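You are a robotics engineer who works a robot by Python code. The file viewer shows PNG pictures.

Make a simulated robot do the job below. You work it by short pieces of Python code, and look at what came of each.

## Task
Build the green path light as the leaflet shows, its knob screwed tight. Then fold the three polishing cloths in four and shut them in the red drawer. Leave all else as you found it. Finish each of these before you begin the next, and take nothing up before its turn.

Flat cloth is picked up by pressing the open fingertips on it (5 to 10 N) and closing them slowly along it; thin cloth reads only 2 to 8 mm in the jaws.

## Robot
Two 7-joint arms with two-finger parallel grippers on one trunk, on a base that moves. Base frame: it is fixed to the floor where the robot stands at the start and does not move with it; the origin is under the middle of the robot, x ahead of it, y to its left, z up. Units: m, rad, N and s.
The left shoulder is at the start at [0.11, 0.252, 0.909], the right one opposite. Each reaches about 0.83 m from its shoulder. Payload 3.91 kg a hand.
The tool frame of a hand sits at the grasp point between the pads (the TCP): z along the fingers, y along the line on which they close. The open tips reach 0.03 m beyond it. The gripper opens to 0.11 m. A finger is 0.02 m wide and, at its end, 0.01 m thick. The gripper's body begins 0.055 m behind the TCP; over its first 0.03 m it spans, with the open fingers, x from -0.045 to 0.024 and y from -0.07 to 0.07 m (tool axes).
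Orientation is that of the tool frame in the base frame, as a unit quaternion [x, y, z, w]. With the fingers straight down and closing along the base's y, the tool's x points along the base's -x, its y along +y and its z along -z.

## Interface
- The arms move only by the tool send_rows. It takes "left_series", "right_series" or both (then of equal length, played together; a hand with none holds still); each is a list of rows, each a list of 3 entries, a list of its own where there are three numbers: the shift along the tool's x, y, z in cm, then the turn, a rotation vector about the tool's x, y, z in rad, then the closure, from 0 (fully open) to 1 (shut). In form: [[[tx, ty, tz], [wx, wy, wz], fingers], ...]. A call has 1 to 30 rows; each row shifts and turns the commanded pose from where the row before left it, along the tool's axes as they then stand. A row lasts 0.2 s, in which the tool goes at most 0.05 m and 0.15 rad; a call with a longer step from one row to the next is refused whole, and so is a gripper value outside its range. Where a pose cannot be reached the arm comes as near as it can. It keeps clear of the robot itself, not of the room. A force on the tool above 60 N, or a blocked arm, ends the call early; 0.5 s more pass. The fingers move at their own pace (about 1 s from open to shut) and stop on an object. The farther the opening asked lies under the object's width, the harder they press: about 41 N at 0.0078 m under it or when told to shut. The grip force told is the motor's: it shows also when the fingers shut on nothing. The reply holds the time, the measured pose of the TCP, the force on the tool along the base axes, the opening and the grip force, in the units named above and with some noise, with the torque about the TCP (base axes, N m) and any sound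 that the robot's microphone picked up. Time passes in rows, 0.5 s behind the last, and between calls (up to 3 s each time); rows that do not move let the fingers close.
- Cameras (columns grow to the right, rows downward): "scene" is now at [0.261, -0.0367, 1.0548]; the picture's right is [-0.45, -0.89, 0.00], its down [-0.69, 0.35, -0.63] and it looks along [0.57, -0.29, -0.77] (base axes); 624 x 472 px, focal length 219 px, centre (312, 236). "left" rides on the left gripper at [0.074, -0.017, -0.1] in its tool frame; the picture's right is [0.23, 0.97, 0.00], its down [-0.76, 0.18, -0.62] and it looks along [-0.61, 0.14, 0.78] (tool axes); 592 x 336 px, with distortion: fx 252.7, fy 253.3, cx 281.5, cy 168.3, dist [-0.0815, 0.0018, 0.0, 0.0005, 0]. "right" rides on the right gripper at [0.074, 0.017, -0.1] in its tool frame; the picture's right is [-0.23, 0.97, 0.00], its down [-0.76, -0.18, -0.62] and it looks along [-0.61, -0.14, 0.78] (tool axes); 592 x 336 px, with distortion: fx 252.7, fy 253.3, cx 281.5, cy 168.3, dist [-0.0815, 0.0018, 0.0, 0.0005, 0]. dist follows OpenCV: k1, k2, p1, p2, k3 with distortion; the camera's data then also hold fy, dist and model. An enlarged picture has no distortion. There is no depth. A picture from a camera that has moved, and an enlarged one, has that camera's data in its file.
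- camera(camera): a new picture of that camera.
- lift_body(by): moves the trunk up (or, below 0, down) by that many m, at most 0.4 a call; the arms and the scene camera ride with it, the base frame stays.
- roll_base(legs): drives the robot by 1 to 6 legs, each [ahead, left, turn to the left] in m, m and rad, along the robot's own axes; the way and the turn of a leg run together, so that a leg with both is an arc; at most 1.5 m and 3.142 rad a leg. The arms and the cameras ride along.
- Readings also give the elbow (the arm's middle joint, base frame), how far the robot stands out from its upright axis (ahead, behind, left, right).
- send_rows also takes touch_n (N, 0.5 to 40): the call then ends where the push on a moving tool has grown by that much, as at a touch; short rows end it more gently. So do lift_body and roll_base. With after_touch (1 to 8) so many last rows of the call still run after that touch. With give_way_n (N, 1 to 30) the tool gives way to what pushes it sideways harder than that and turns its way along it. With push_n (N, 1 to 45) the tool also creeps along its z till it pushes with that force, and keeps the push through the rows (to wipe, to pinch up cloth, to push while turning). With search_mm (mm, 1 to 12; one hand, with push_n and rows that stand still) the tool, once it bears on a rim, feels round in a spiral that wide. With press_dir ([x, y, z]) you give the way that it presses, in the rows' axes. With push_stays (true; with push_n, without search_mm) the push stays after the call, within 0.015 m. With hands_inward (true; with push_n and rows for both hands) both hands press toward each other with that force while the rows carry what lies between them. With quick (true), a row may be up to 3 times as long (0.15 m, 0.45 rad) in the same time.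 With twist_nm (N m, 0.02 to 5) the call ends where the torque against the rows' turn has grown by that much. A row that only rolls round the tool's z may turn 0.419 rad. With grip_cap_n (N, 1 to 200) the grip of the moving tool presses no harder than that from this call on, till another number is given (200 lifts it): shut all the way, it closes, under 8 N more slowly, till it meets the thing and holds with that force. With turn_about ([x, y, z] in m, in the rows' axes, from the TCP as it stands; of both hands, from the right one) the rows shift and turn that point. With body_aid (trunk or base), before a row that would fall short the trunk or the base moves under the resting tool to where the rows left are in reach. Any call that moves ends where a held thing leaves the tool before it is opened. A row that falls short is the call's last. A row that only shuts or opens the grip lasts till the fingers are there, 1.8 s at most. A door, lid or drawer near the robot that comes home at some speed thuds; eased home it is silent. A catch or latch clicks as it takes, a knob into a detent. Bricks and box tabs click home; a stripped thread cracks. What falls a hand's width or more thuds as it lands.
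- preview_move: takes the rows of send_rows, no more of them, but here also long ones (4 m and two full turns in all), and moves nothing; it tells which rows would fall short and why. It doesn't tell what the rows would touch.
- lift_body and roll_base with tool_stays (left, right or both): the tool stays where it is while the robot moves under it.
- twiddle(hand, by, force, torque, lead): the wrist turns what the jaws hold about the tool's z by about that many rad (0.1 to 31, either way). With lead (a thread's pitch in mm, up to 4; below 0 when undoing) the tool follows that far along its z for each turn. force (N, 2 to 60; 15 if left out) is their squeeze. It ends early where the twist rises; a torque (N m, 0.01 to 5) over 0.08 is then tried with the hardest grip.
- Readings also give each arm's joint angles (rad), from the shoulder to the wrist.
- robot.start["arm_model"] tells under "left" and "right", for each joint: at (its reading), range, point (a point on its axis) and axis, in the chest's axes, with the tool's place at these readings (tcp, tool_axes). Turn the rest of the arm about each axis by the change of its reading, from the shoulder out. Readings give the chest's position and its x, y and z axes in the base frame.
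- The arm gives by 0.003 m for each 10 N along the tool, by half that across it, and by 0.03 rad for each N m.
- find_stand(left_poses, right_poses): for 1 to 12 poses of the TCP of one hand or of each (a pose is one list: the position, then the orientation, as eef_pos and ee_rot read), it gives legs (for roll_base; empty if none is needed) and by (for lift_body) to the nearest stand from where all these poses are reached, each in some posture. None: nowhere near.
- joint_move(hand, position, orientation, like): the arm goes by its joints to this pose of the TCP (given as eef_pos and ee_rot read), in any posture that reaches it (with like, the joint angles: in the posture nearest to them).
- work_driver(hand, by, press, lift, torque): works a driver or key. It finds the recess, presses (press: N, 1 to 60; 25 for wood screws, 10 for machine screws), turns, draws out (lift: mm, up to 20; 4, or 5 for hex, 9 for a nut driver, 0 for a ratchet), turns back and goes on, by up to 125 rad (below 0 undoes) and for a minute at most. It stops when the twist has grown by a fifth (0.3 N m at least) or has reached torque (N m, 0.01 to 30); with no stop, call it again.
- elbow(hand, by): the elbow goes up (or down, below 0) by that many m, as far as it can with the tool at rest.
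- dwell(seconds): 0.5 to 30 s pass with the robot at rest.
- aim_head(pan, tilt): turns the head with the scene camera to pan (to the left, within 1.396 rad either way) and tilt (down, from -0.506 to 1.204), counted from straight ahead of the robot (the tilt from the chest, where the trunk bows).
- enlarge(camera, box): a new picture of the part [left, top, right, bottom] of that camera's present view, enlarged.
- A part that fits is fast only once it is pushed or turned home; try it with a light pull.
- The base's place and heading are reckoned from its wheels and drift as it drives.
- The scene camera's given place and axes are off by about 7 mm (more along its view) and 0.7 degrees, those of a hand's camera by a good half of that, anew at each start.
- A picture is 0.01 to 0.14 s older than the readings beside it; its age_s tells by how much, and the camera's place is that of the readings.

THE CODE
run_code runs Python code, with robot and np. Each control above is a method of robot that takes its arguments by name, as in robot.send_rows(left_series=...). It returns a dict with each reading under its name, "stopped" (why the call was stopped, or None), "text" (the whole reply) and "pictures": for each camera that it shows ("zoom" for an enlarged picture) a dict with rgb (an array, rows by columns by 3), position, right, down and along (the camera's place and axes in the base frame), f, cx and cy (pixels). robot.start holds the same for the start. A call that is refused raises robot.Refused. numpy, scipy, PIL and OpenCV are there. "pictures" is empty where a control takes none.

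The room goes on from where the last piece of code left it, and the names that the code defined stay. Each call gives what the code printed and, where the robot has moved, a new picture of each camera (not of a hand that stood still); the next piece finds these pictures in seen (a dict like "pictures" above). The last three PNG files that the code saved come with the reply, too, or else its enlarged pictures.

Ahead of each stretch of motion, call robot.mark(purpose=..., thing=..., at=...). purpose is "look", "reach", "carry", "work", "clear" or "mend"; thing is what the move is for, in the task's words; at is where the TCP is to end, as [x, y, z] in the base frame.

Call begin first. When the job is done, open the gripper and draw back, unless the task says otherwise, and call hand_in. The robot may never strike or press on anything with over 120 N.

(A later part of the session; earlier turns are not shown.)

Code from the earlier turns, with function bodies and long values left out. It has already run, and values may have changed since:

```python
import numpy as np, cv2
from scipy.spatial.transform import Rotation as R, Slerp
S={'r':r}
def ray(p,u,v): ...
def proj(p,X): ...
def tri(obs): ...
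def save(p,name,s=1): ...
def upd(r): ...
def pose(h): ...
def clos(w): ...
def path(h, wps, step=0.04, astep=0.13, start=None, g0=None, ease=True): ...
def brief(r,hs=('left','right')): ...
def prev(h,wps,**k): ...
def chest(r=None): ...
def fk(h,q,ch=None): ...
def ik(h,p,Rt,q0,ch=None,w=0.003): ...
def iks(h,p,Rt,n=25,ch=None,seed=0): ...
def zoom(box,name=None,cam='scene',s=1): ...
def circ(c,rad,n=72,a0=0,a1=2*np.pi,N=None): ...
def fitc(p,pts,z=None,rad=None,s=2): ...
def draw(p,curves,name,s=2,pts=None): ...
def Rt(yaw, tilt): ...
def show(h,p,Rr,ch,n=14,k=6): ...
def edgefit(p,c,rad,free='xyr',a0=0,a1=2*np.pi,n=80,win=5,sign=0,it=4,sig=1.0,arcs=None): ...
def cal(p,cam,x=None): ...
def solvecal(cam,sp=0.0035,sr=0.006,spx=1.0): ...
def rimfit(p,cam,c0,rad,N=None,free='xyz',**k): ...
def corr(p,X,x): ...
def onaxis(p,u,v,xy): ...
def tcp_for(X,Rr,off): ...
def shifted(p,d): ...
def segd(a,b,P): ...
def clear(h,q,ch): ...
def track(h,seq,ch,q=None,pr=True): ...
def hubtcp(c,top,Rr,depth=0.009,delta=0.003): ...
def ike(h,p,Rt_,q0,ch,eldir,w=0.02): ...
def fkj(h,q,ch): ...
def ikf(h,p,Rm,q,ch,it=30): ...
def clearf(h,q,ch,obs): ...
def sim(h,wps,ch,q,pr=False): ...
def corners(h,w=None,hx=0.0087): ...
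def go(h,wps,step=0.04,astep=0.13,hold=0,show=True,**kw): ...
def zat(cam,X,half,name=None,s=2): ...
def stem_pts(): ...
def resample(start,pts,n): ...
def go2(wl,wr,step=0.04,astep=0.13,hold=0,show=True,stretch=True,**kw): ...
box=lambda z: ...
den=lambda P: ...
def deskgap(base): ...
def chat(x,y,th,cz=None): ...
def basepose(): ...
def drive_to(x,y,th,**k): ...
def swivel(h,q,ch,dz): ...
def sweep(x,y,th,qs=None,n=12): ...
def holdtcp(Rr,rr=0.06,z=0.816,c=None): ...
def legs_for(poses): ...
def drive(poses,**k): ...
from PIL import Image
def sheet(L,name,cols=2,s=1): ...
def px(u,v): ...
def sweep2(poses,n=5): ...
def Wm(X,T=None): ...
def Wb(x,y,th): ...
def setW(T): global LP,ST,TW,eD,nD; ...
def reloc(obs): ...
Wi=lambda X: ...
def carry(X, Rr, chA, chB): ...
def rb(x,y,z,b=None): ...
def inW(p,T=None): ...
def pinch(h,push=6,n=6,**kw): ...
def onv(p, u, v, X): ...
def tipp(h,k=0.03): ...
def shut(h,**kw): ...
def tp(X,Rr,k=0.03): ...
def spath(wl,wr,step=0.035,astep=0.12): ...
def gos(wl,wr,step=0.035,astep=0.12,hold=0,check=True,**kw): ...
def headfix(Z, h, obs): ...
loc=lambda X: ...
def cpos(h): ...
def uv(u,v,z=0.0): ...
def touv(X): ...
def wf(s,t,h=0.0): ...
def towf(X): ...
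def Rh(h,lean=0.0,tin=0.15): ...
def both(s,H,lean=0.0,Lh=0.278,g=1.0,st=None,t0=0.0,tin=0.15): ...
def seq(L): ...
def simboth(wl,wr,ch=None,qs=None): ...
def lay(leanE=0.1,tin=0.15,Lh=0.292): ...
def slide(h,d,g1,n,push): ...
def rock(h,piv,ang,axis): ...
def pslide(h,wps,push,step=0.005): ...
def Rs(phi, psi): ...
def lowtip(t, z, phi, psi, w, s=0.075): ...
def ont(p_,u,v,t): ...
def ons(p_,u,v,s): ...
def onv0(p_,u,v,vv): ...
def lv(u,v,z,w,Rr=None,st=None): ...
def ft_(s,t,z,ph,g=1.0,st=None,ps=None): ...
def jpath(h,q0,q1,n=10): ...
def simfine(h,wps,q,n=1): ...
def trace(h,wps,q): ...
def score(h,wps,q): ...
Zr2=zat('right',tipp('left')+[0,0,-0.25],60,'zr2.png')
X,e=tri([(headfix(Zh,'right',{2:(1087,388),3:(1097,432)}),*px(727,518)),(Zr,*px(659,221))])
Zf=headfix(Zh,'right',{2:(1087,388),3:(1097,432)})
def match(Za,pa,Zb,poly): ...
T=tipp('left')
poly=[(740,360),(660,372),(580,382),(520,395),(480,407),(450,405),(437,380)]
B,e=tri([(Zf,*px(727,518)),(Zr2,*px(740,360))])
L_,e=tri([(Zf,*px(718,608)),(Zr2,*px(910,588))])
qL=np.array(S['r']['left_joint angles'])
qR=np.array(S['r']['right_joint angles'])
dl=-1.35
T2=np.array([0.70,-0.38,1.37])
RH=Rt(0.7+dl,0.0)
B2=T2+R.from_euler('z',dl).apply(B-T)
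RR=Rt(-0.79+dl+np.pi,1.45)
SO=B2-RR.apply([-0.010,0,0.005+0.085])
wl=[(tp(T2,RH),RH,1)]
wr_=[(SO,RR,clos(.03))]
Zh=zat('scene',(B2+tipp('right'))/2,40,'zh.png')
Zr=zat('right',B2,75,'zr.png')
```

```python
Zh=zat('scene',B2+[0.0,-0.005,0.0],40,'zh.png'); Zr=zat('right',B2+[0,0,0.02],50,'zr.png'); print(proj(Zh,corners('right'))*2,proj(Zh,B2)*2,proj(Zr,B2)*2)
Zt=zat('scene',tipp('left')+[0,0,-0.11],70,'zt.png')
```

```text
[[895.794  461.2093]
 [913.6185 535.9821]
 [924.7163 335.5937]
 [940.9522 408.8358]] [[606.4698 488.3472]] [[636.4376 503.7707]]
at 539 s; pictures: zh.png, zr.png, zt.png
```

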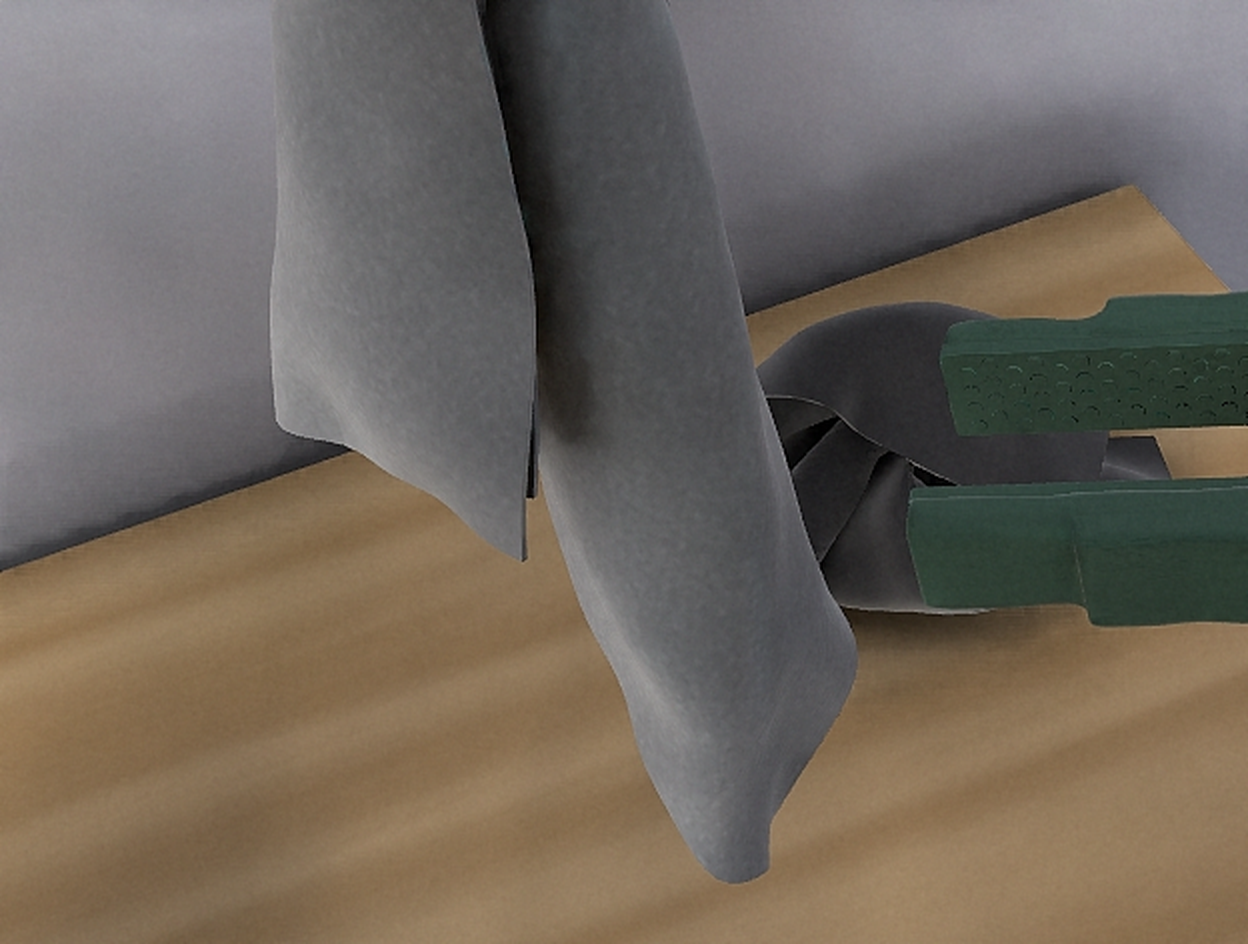

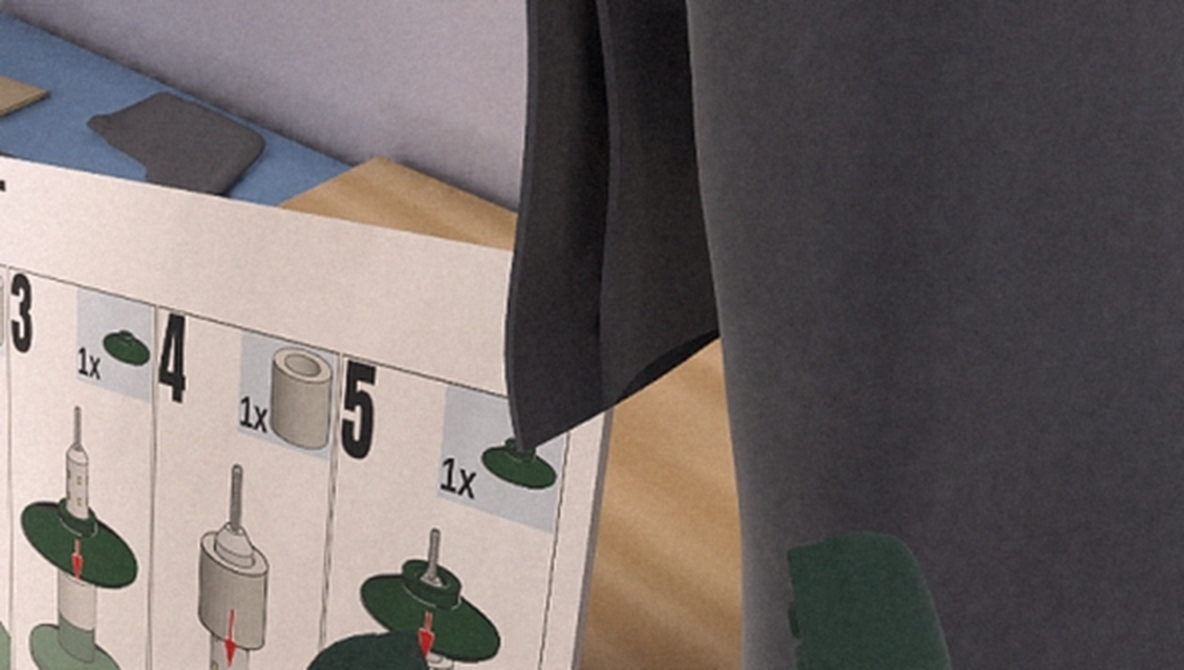

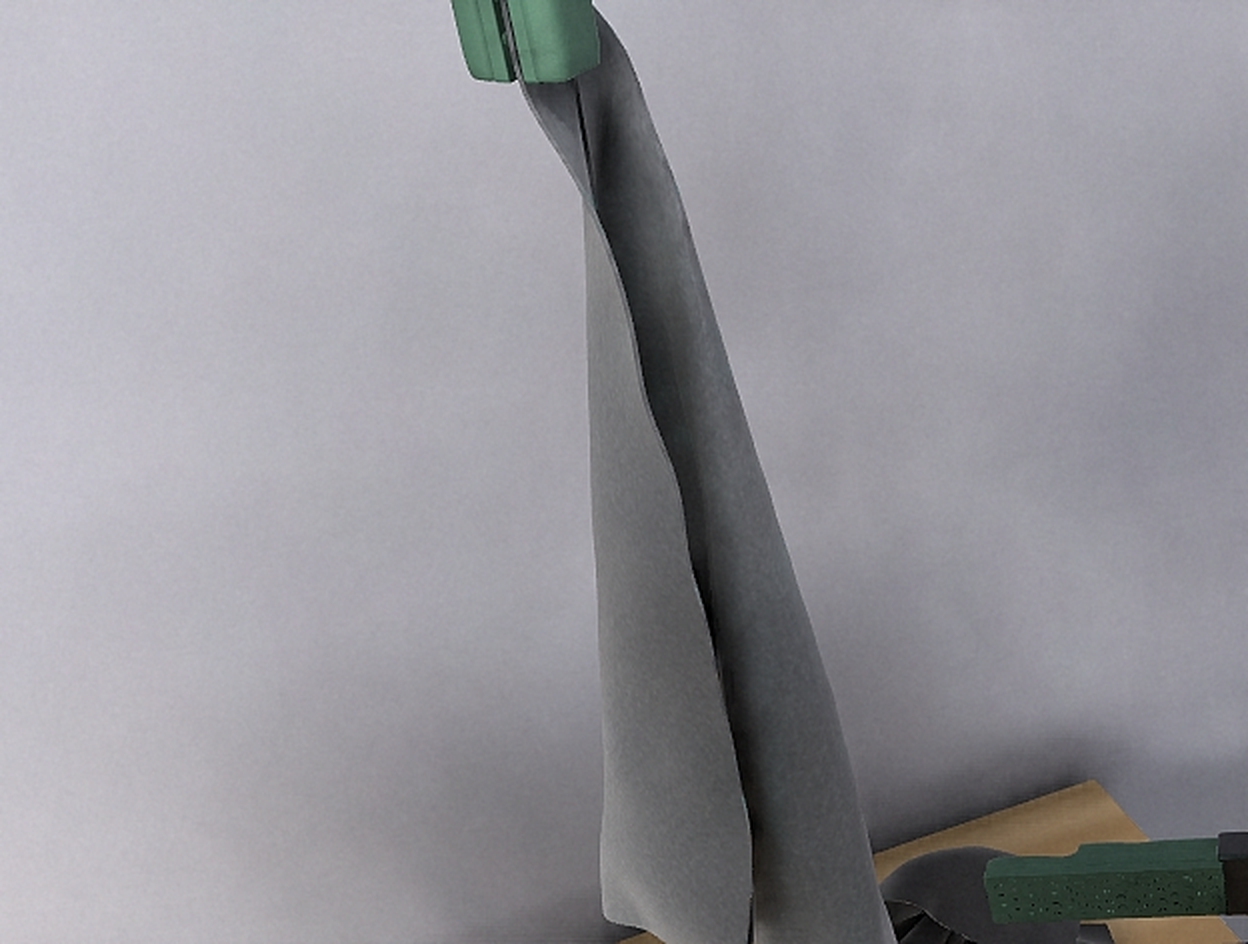

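```python
Zf=headfix(Zh,'right',{2:(941,356),3:(957,434)}); p,Rr=pose('right'); tl_=lambda X:Rr.inv().apply(X-p).round(4)
B,e=tri([(Zf,*px(524,560)),(Zr,*px(524,452))]); print('B',tl_(B),e)
D,e=tri([(Zf,*px(535,496)),(Zr,*px(608,408))]); print('D',tl_(D),e)
eB=[(524,560),(523,520),(527,470),(531,410),(535,340),(532,260),(513,190),(497,90),(480,10)]
eD=[(535,496),(537,440),(536,380),(535,340),(532,260),(513,190)]
for pa in ((508,370),(514,280),(526,170),(529,50)): b=match(Zr,pa,Zf,eB); print('B edge',tl_(b[1]),round(b[0],4))
for pa in ((603,330),(609,230),(612,130)): b=match(Zr,pa,Zf,eD); print('D edge',tl_(b[1]),round(b[0],4))
for pa in ((440,497),(380,465),(345,443)): b=match(Zf,pa,Zr,[(524,452),(608,408),(660,378),(718,336)]); print('B bottom',tl_(b[1]),round(b[0],4))
Zr3=zat('right',(B+D)/2,28,'zr3.png'); im=np.array(Image.open('zr3.png')).astype(float); Image.fromarray(np.clip(255*(im/110)**0.9,0,255).astype(np.uint8)).save('zr3.png')
```

```text
offset [16. 22.]
B [-0.0069 -0.0147  0.1026] [0.0007, 0.0007]
D [-0.0036 -0.0028  0.103 ] [0.0003, 0.0003]
B edge [ 0.0055 -0.013   0.0993] 0.0
B edge [ 0.0164 -0.0092  0.0967] 0.0
B edge [ 0.0281 -0.0045  0.0942] 0.0001
B edge [ 0.0399 -0.0009  0.0921] 0.0
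D edge [ 0.0074 -0.0008  0.1002] 0.0001
D edge [0.0189 0.0027 0.0983] 0.0
D edge [0.0294 0.0054 0.0966] 0.0001
B bottom [-0.009   0.0029  0.1242] 0.0
B bottom [-0.0098  0.012   0.139 ] 0.0005
B bottom [-0.0093  0.0135  0.1452] 0.0035
at 539 s; pictures: zr3.png
```

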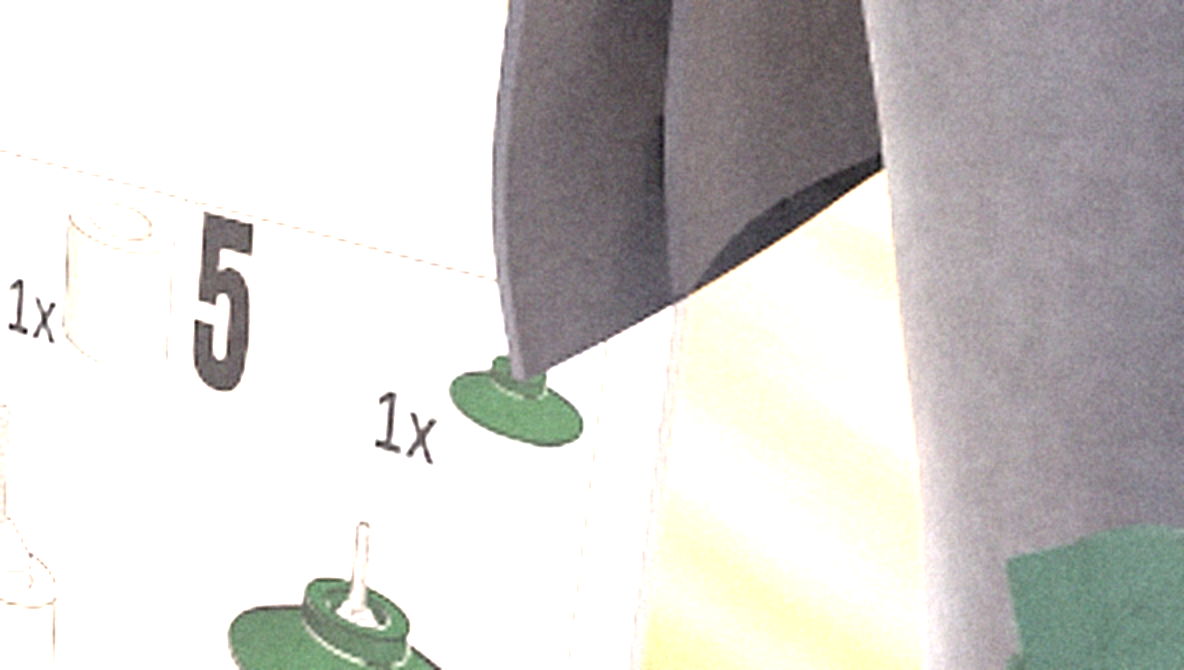

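```python
T=tipp('left'); dl=0.45; Rz=R.from_euler('z',dl); pl_,Rl_=pose('left')
a=Rz.apply(Rr.apply([0.954,0.237,-0.185])); b=Rz.apply(Rr.apply([-0.075,0.58,0.81])); b-=a*(a@b)/(a@a); a/=np.linalg.norm(a); b/=np.linalg.norm(b)
RR=R.from_matrix(np.stack([a,np.cross(b,a),b],1)); D2=T+Rz.apply(D-T); print(D2.round(3),a.round(2),b.round(2),np.arctan2(b[1],b[0]))
w=0.014; G=D2-RR.apply([-0.009,-w/2+0.003,0.005]); SO=G-RR.apply([0,0,0.05])
ch=chest(); qR=np.array(S['r']['right_joint angles']); trace('right',[(SO,RR,.8),(G,RR,.8)],qR)
robot.mark(purpose='reach',thing='side corner of the grey cloth',at=G.tolist())
r=gos([(pl_,Rz*Rl_,1)],[(SO,RR,clos(w))],step=0.01,astep=0.05,hold=12)
Zh=zat('scene',D2,30,'zh.png'); Zr=zat('right',D2,50,'zr.png'); print(proj(Zh,corners('right'))*2,proj(Zh,D2)*2,proj(Zr,D2)*2)
def bright(name,top=120,g=0.9):
    im=np.array(Image.open(name)).astype(float); Image.fromarray(np.clip(255*(im/top)**g,0,255).astype(np.uint8)).save(name)
bright('zr.png',140)
```

```text
[ 0.674 -0.393  1.112] [ 0.22 -0.1   0.97] [ 0.69  0.72 -0.09] 0.80102633120567
   [ 0.641 -0.436  1.124] e 0.000 mg 0.55 leaf 0.242 [ 1.58  0.72 -1.72  1.96 -1.09 -0.13 -0.45] el [ 0.3  -0.79  1.2 ]
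   [ 0.675 -0.401  1.12 ] e 0.000 mg 0.59 leaf 0.195 [ 1.62  0.56 -1.77  1.84 -1.03 -0.18 -0.46] el [ 0.34 -0.76  1.21]
left p [ 0.6998 -0.3799  1.4003] z [-0.002 -0.002 -1.   ] y [-0.195 -0.981  0.002] F [0.1, 0.3, -0.6] T [-0.03, 0.02, -0.05] w 0.0018 gf 41.7 el [0.5391, -0.1438, 1.4732]
right p [ 0.6399 -0.4371  1.1246] z [ 0.694  0.715 -0.085] y [ 0.686 -0.692 -0.226] F [-0.3, -0.3, 0.4] T [-0.06, 0.04, 0.0] w 0.0144 gf 0.1 el [0.2939, -0.7869, 1.2018]
  >> left joints allow a turn about the tool's z of: [3.84, -2.269]
  >> right joints allow a turn about the tool's z of: [6.283, -3.142]
  >> stops so far: 5
[[789.3623 391.4892]
 [799.9183 509.558 ]
 [837.6339 341.9682]
 [847.2675 457.4431]] [[635.821  474.0575]] [[595.7211 341.067 ]]
at 544 s; pictures: scene, right, left, zh.png, zr.png
```

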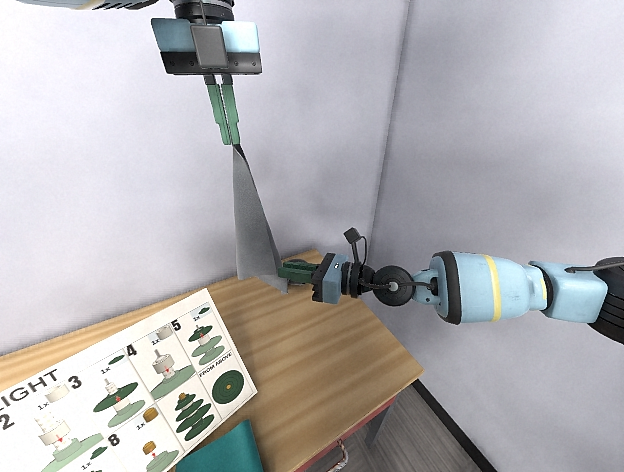

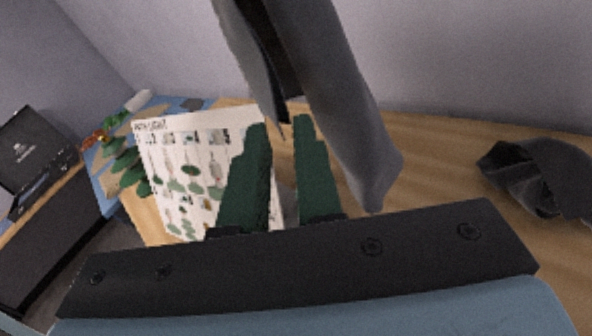

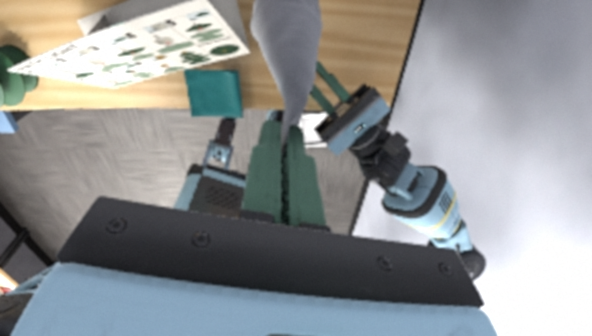

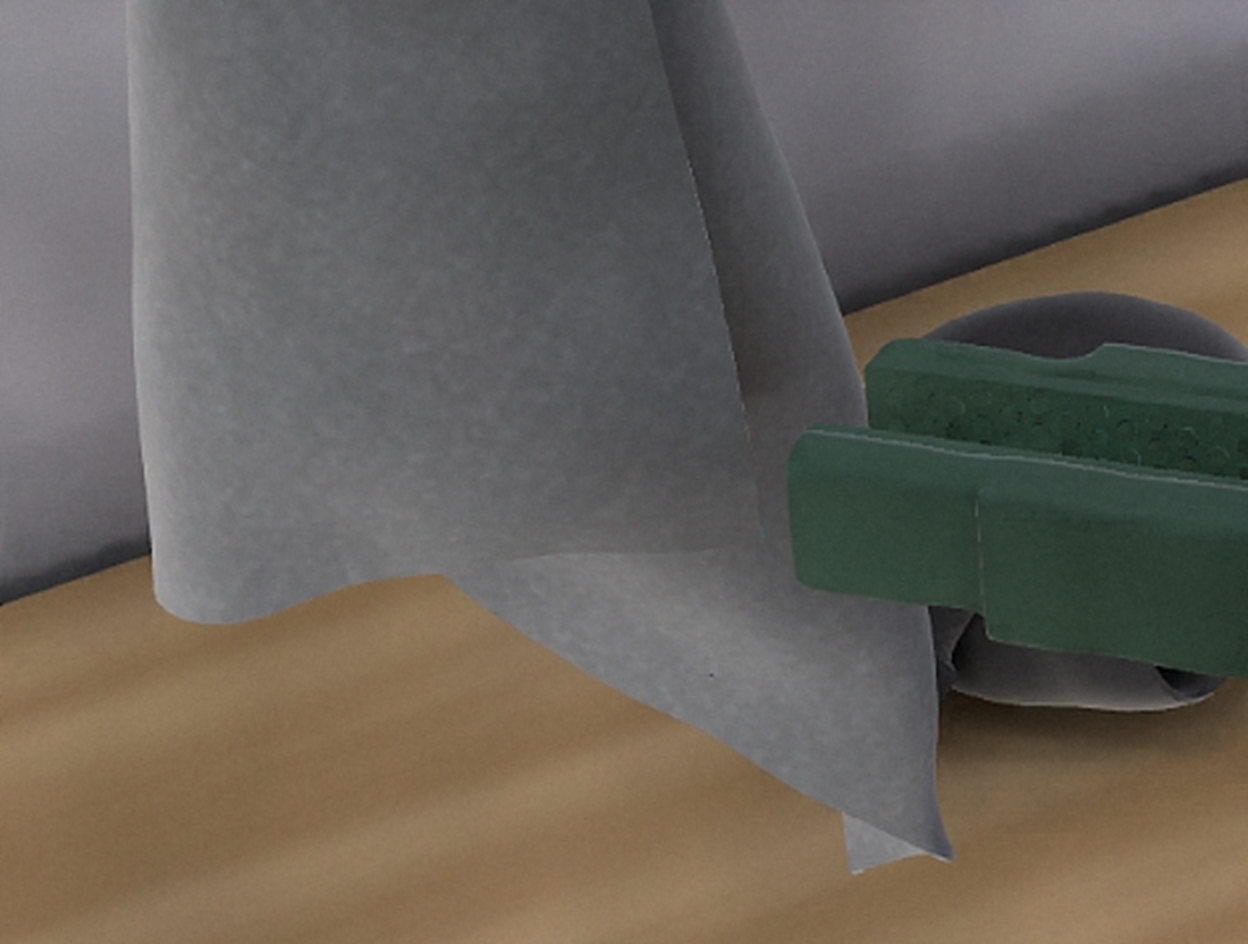

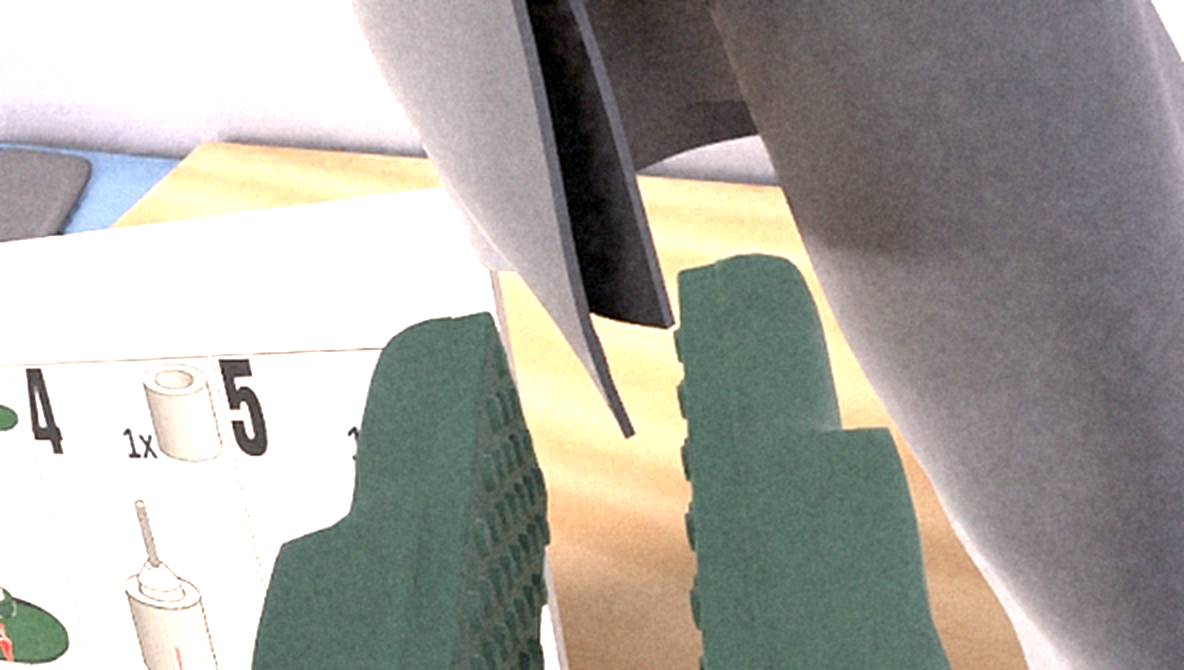

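```python
Zh=zat('scene',D2,30,'zh.png'); Zr=zat('right',D2,50,'zr.png'); bright('zr.png',140)
im=np.array(Image.open('zh.png')).astype(float); Image.fromarray(np.clip((im-50)*2.8,0,255).astype(np.uint8)).save('zh.png')
print(proj(Zh,corners('right'))*2, proj(Zr,corners('right'))*2)
```

```text
[[789.3623 391.4892]
 [799.9183 509.558 ]
 [837.6339 341.9682]
 [847.2675 457.4431]] [[506.9205 320.2744]
 [557.4651 488.5559]
 [676.3148 285.1547]
 [715.371  458.2966]]
at 544 s; pictures: zr.png, zh.png
```

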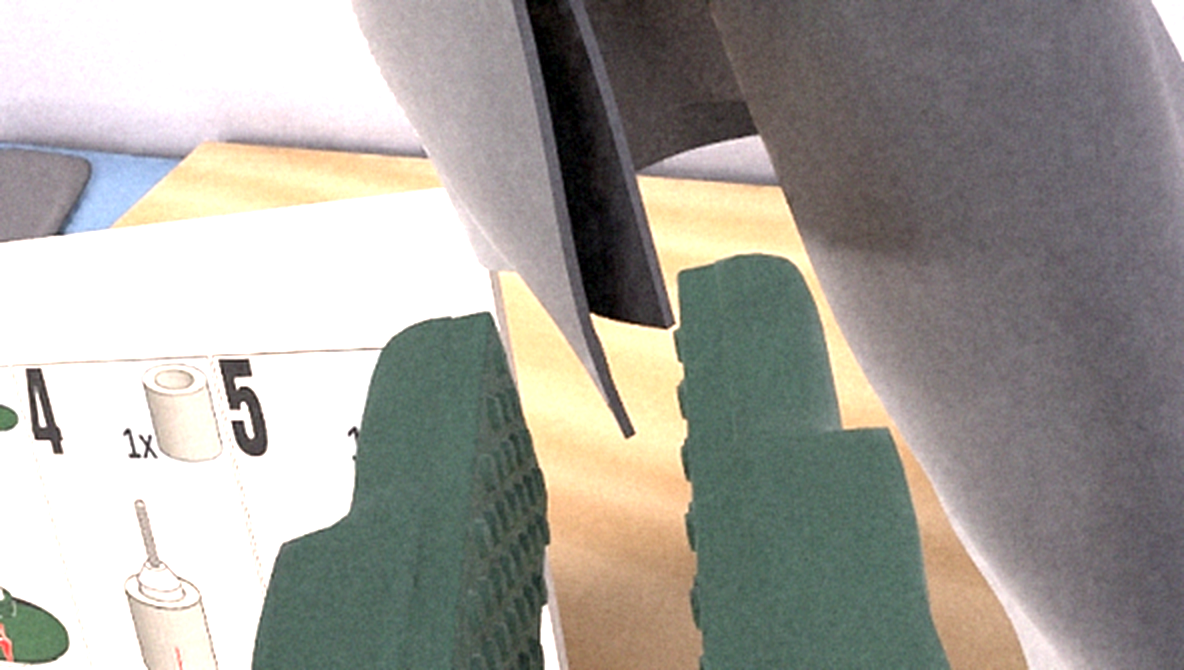

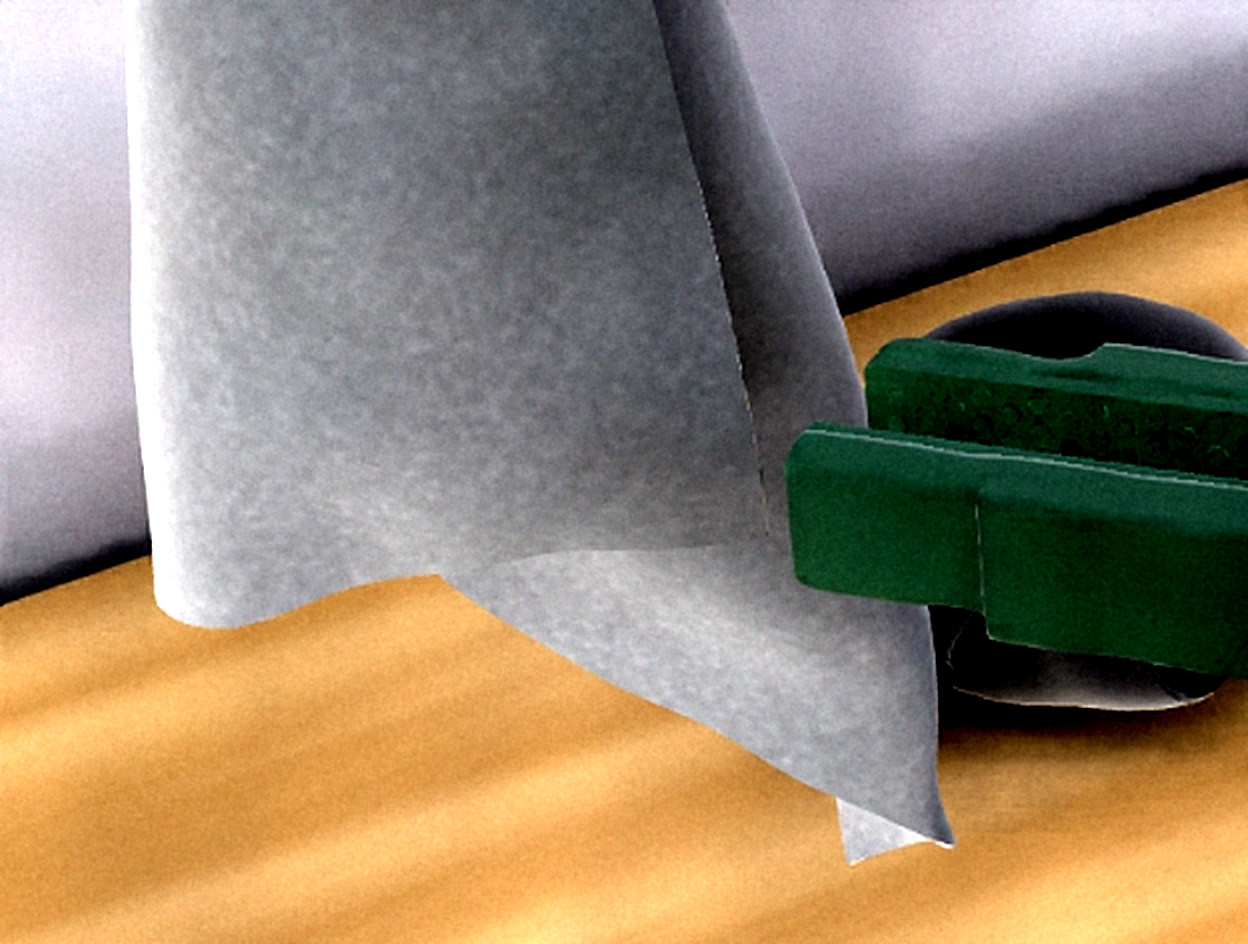

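```python
Zf=headfix(Zh,'right',{0:(812,424),2:(866,376)}); p,Rr=pose('right'); tl_=lambda X:Rr.inv().apply(X-p).round(4)
B,e=tri([(Zf,*px(768,541)),(Zr,*px(630,436))]); print('B',tl_(B),e)
eB=[(768,541),(762,490),(750,410),(735,340),(705,210),(680,100)]
for pa in ((600,360),(575,280),(558,190),(540,90)): b=match(Zr,pa,Zf,eB); print('B edge',tl_(b[1]),round(b[0],4))
def ontool(Z,uv_,ax,val,h='right'):
    p,Rr=pose(h); o,d=ray(Z,*px(*uv_)); o=Rr.inv().apply(o-p); d=Rr.inv().apply(d); return (o+d*(val-o[ax])/d[ax]).round(4)
for x in (-0.008,-0.005,-0.002): print('D if x',x,ontool(Zr,(672,326),0,x))
for z in (0.04,0.045):
    print('D edge',[ontool(Zr,a,2,z).tolist() for a in ((672,326),(650,245),(630,170),(605,80))])
print('fingers',[ontool(Zr,a,2,0.03).tolist() for a in ((488,313),(420,321),(385,350),(679,273),(745,254),(795,268))])
print('body',[ontool(Zr,a,2,z).tolist() for a,z in (((790,210),0.05),((840,330),0.05),((840,330),0.04))])
```

```text
offset [25. 33.]
B [-0.0129 -0.0014  0.042 ] [0.0006, 0.0006]
B edge [-0.0032 -0.0021  0.0416] 0.0
B edge [ 0.0051 -0.0024  0.0419] 0.0
B edge [ 0.0134 -0.002   0.043 ] 0.0001
B edge [ 0.0219 -0.0014  0.0445] 0.0001
D if x -0.008 [-0.008   0.0042  0.054 ]
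D if x -0.005 [-0.005   0.0046  0.0485]
D if x -0.002 [-0.002  0.005  0.043]
D edge [[-0.0003, 0.0053, 0.04], [0.0079, 0.005, 0.04], [0.015, 0.0048, 0.04], [0.0231, 0.0045, 0.04]]
D edge [[-0.0031, 0.0049, 0.045], [0.0055, 0.0046, 0.045], [0.0129, 0.0044, 0.045], [0.0212, 0.004, 0.045]]
fingers [[0.0098, -0.0086, 0.03], [0.0103, -0.0143, 0.03], [0.0083, -0.018, 0.03], [0.0098, 0.0076, 0.03], [0.0102, 0.0132, 0.03], [0.0081, 0.0169, 0.03]]
body [[0.0036, 0.0175, 0.05], [-0.0099, 0.0203, 0.05], [-0.0042, 0.02, 0.04]]
at 544 s; pictures: none, as the robot has not moved
```

```python
p,Rr=pose('right'); W0=p.copy(); RR=Rr
def rel(d,w,st=0.004): return (W0+RR.apply(d),RR,clos(w),st)
robot.mark(purpose='reach',thing='side corner of the grey cloth',at=(W0+RR.apply([0.003,0.005,0.045])).tolist())
r=go('right',[rel([0.002,0.0105,0.0],0.008,0.003),rel([0.002,0.0105,0.003],0.008,0.001),rel([0.003,0.0105,0.016],0.008)],hold=2)
Zh=zat('scene',D2,30,'zh.png'); Zr=zat('right',tipp('right'),50,'zr.png'); bright('zr.png',140)
im=np.array(Image.open('zh.png')).astype(float); Image.fromarray(np.clip((im-30)*2.2,0,255).astype(np.uint8)).save('zh.png')
```

```text
right p [ 0.6597 -0.4327  1.1239] z [ 0.692  0.717 -0.086] y [ 0.687 -0.69  -0.228] F [-0.3, -0.2, 0.3] T [-0.05, 0.01, -0.01] w 0.0087 gf 0.0 el [0.3058, -0.7779, 1.1899]
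  >> right joints allow a turn about the tool's z of: [6.283, -3.142]
  >> stops so far: 5
at 547 s; pictures: scene, right, zr.png, zh.png
```

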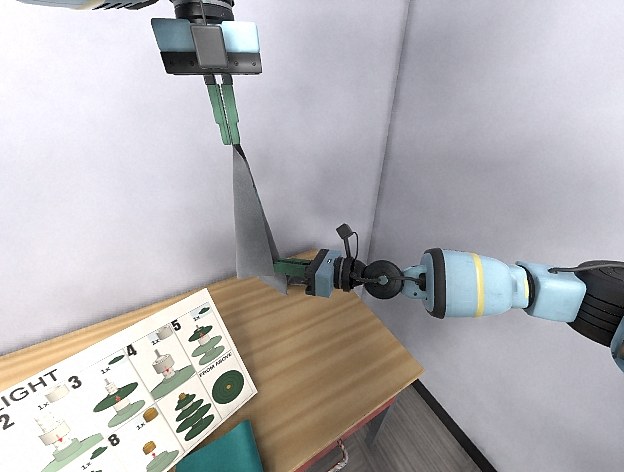

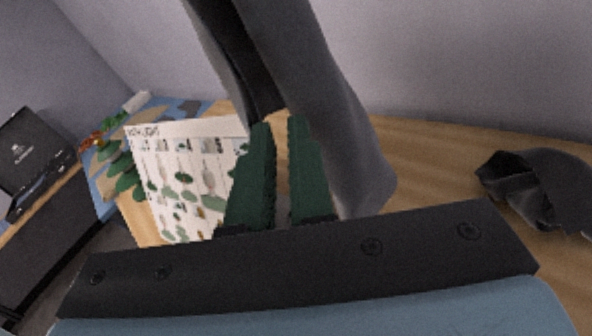

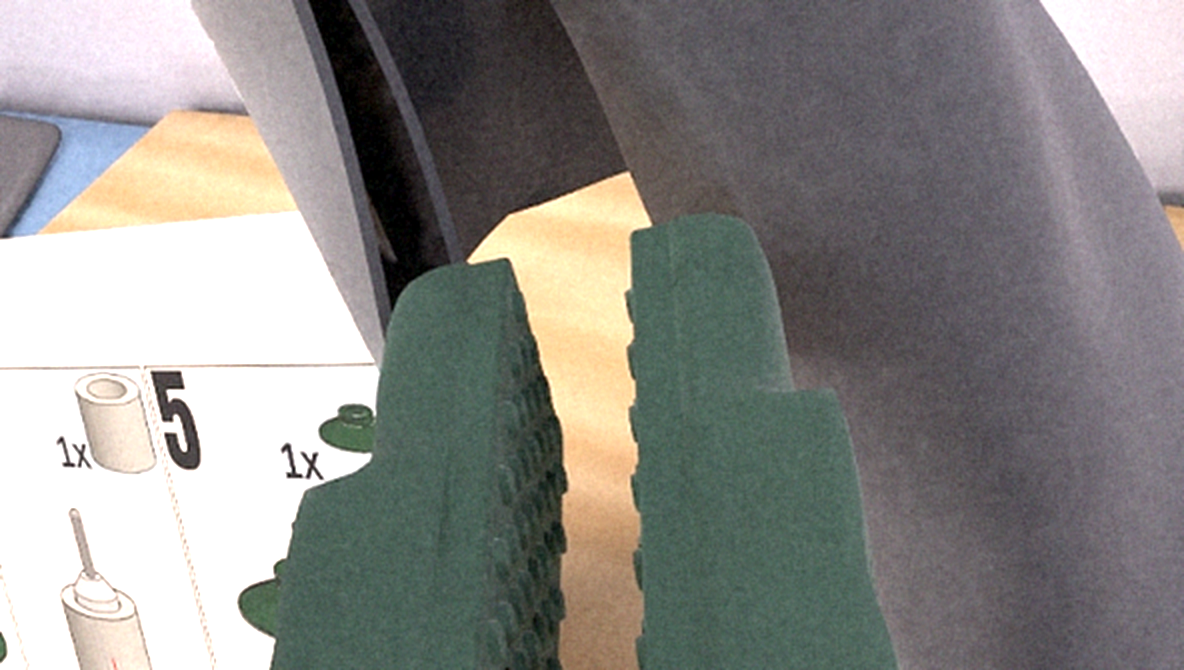

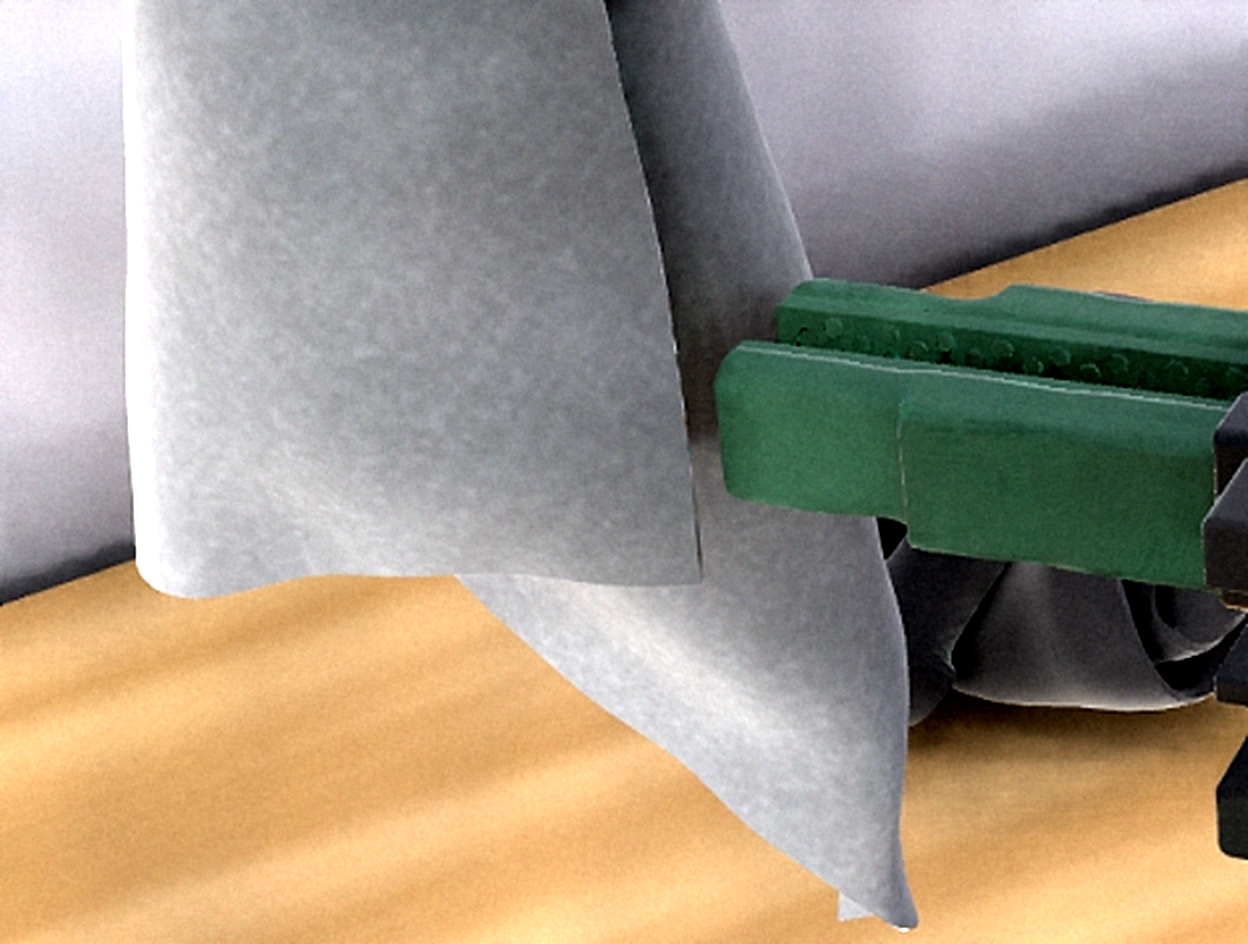

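```python
L1=[];L2=[]
for i in range(3):
    r=upd(robot.dwell(seconds=0.7))
    Zh=zat('scene',D2,30,'zh.png'); Zr=zat('right',tipp('right'),50,'zr.png'); L1.append(Zh['rgb']); L2.append(Zr['rgb'])
bright('zr.png',140); im=np.array(Image.open('zh.png')).astype(float); Image.fromarray(np.clip((im-30)*2.2,0,255).astype(np.uint8)).save('zh.png')
a=np.hstack([x[100:380,250:480] for x in L1]); b=np.hstack([x[0:230,130:360] for x in L2]); save(np.clip(np.vstack([a,b]).astype(float)*1.7,0,255).astype(np.uint8),'cmp.png',2)
```

```text
at 551 s; pictures: scene, zr.png, zh.png, cmp.png
```

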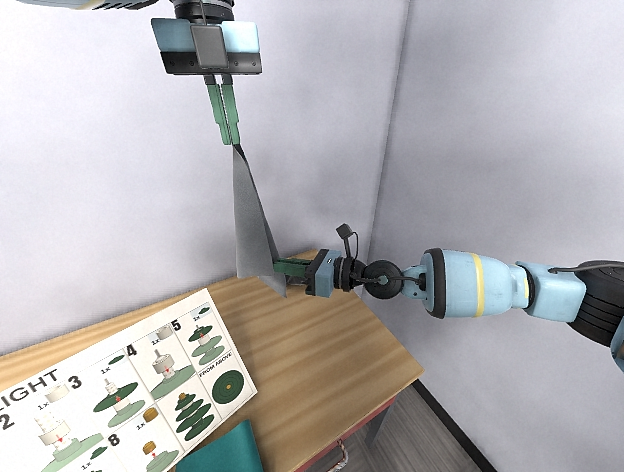

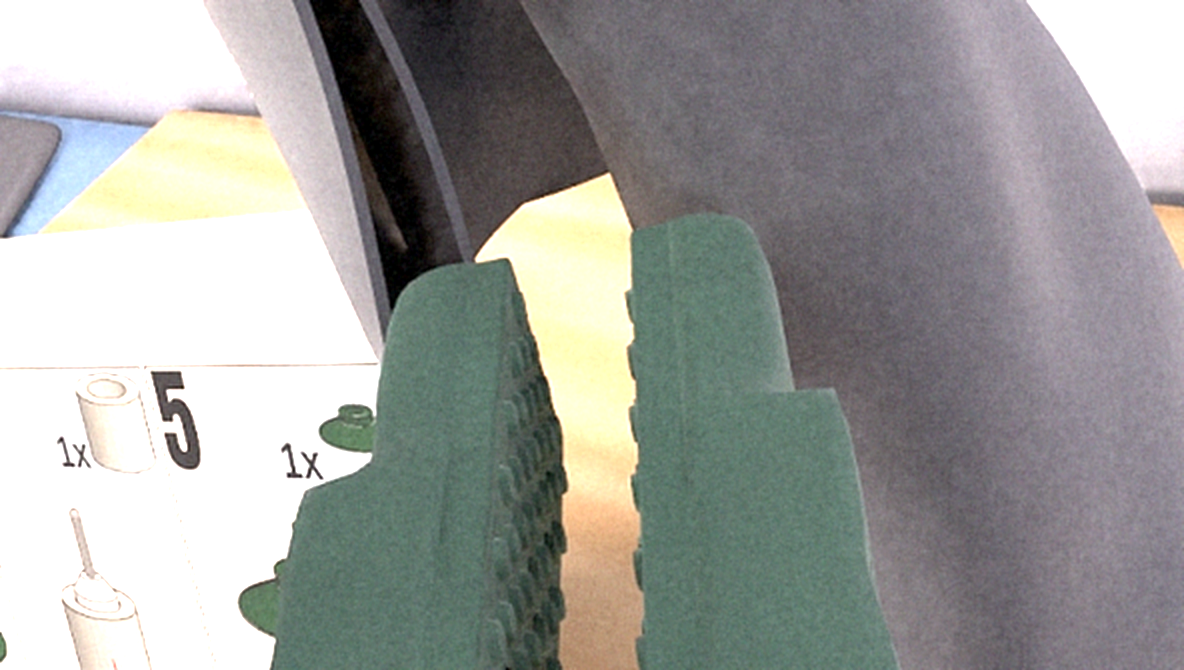

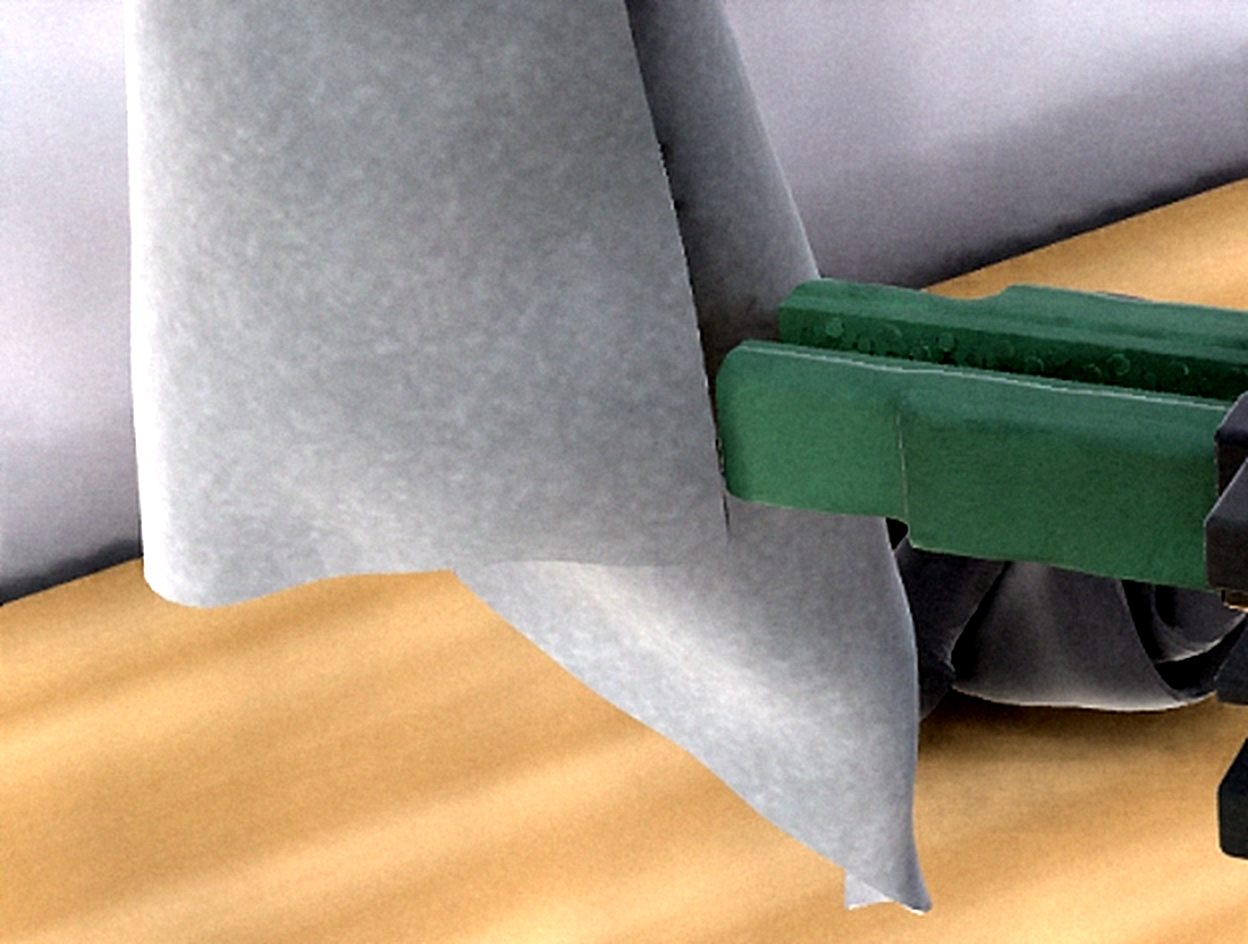

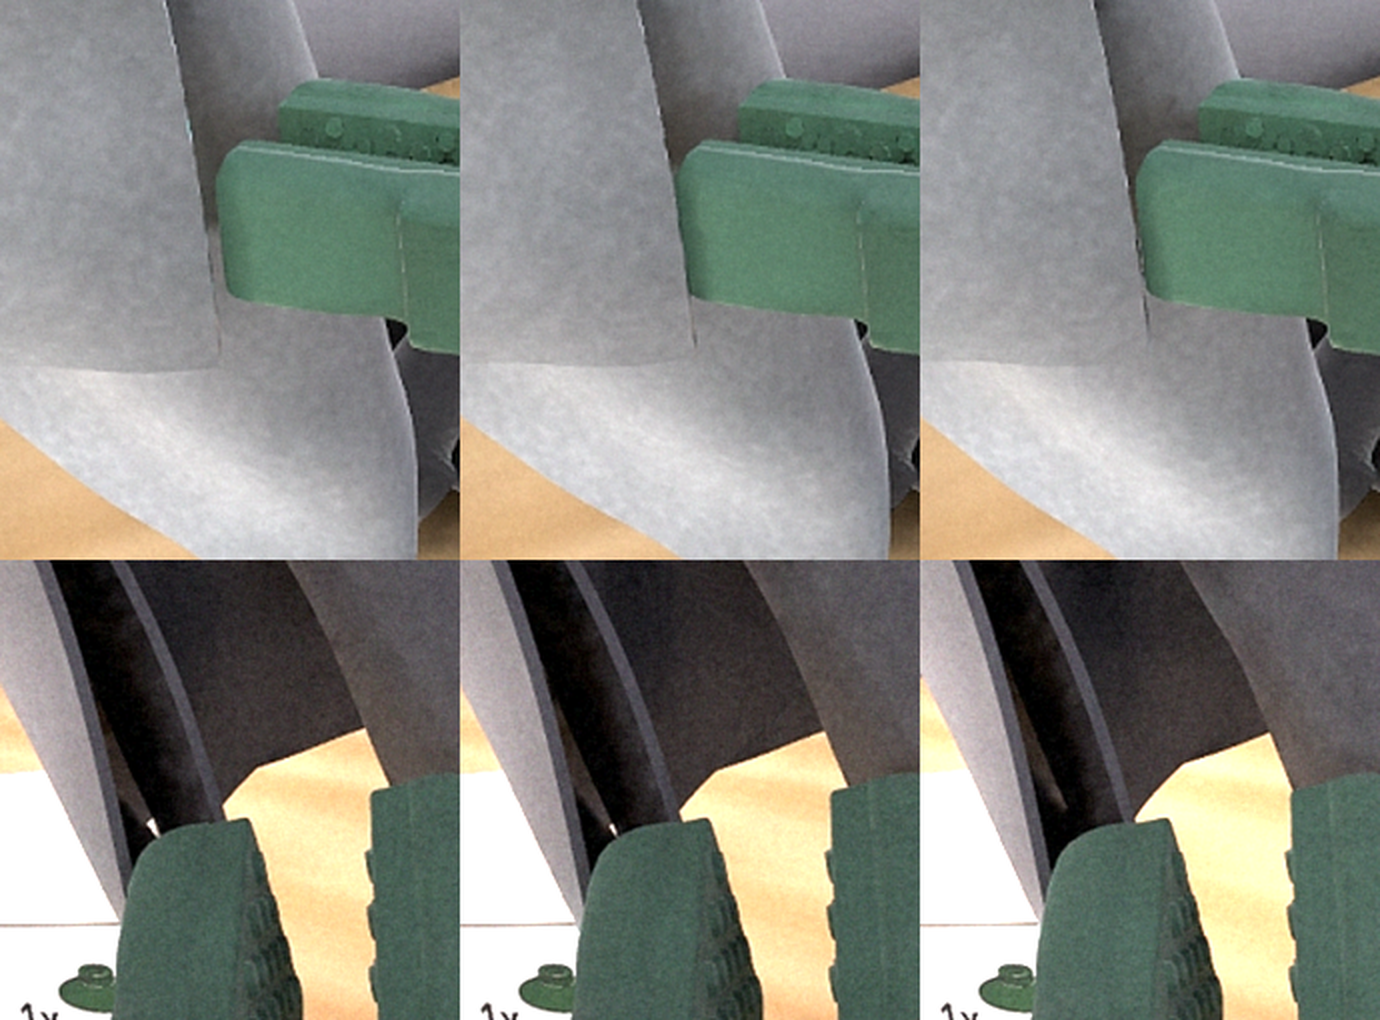

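```python
r=go('right',[rel([0.002,0.0095,0.020],0.008,0.002),rel([0.001,0.0045,0.021],0.008,0.002)],hold=4)
Zh=zat('scene',D2,30,'zh.png'); Zr=zat('right',tipp('right'),50,'zr.png'); bright('zr.png',140)
im=np.array(Image.open('zh.png')).astype(float); Image.fromarray(np.clip((im-30)*2.2,0,255).astype(np.uint8)).save('zh.png')
```

```text
right p [ 0.6574 -0.4253  1.123 ] z [ 0.692  0.717 -0.086] y [ 0.687 -0.69  -0.228] F [-0.1, -0.1, 0.5] T [-0.06, 0.04, 0.02] w 0.0087 gf 0.0 el [0.3119, -0.776, 1.1999]
  >> right joints allow a turn about the tool's z of: [6.283, -3.142]
  >> stops so far: 5
at 553 s; pictures: scene, right, zr.png, zh.png
```

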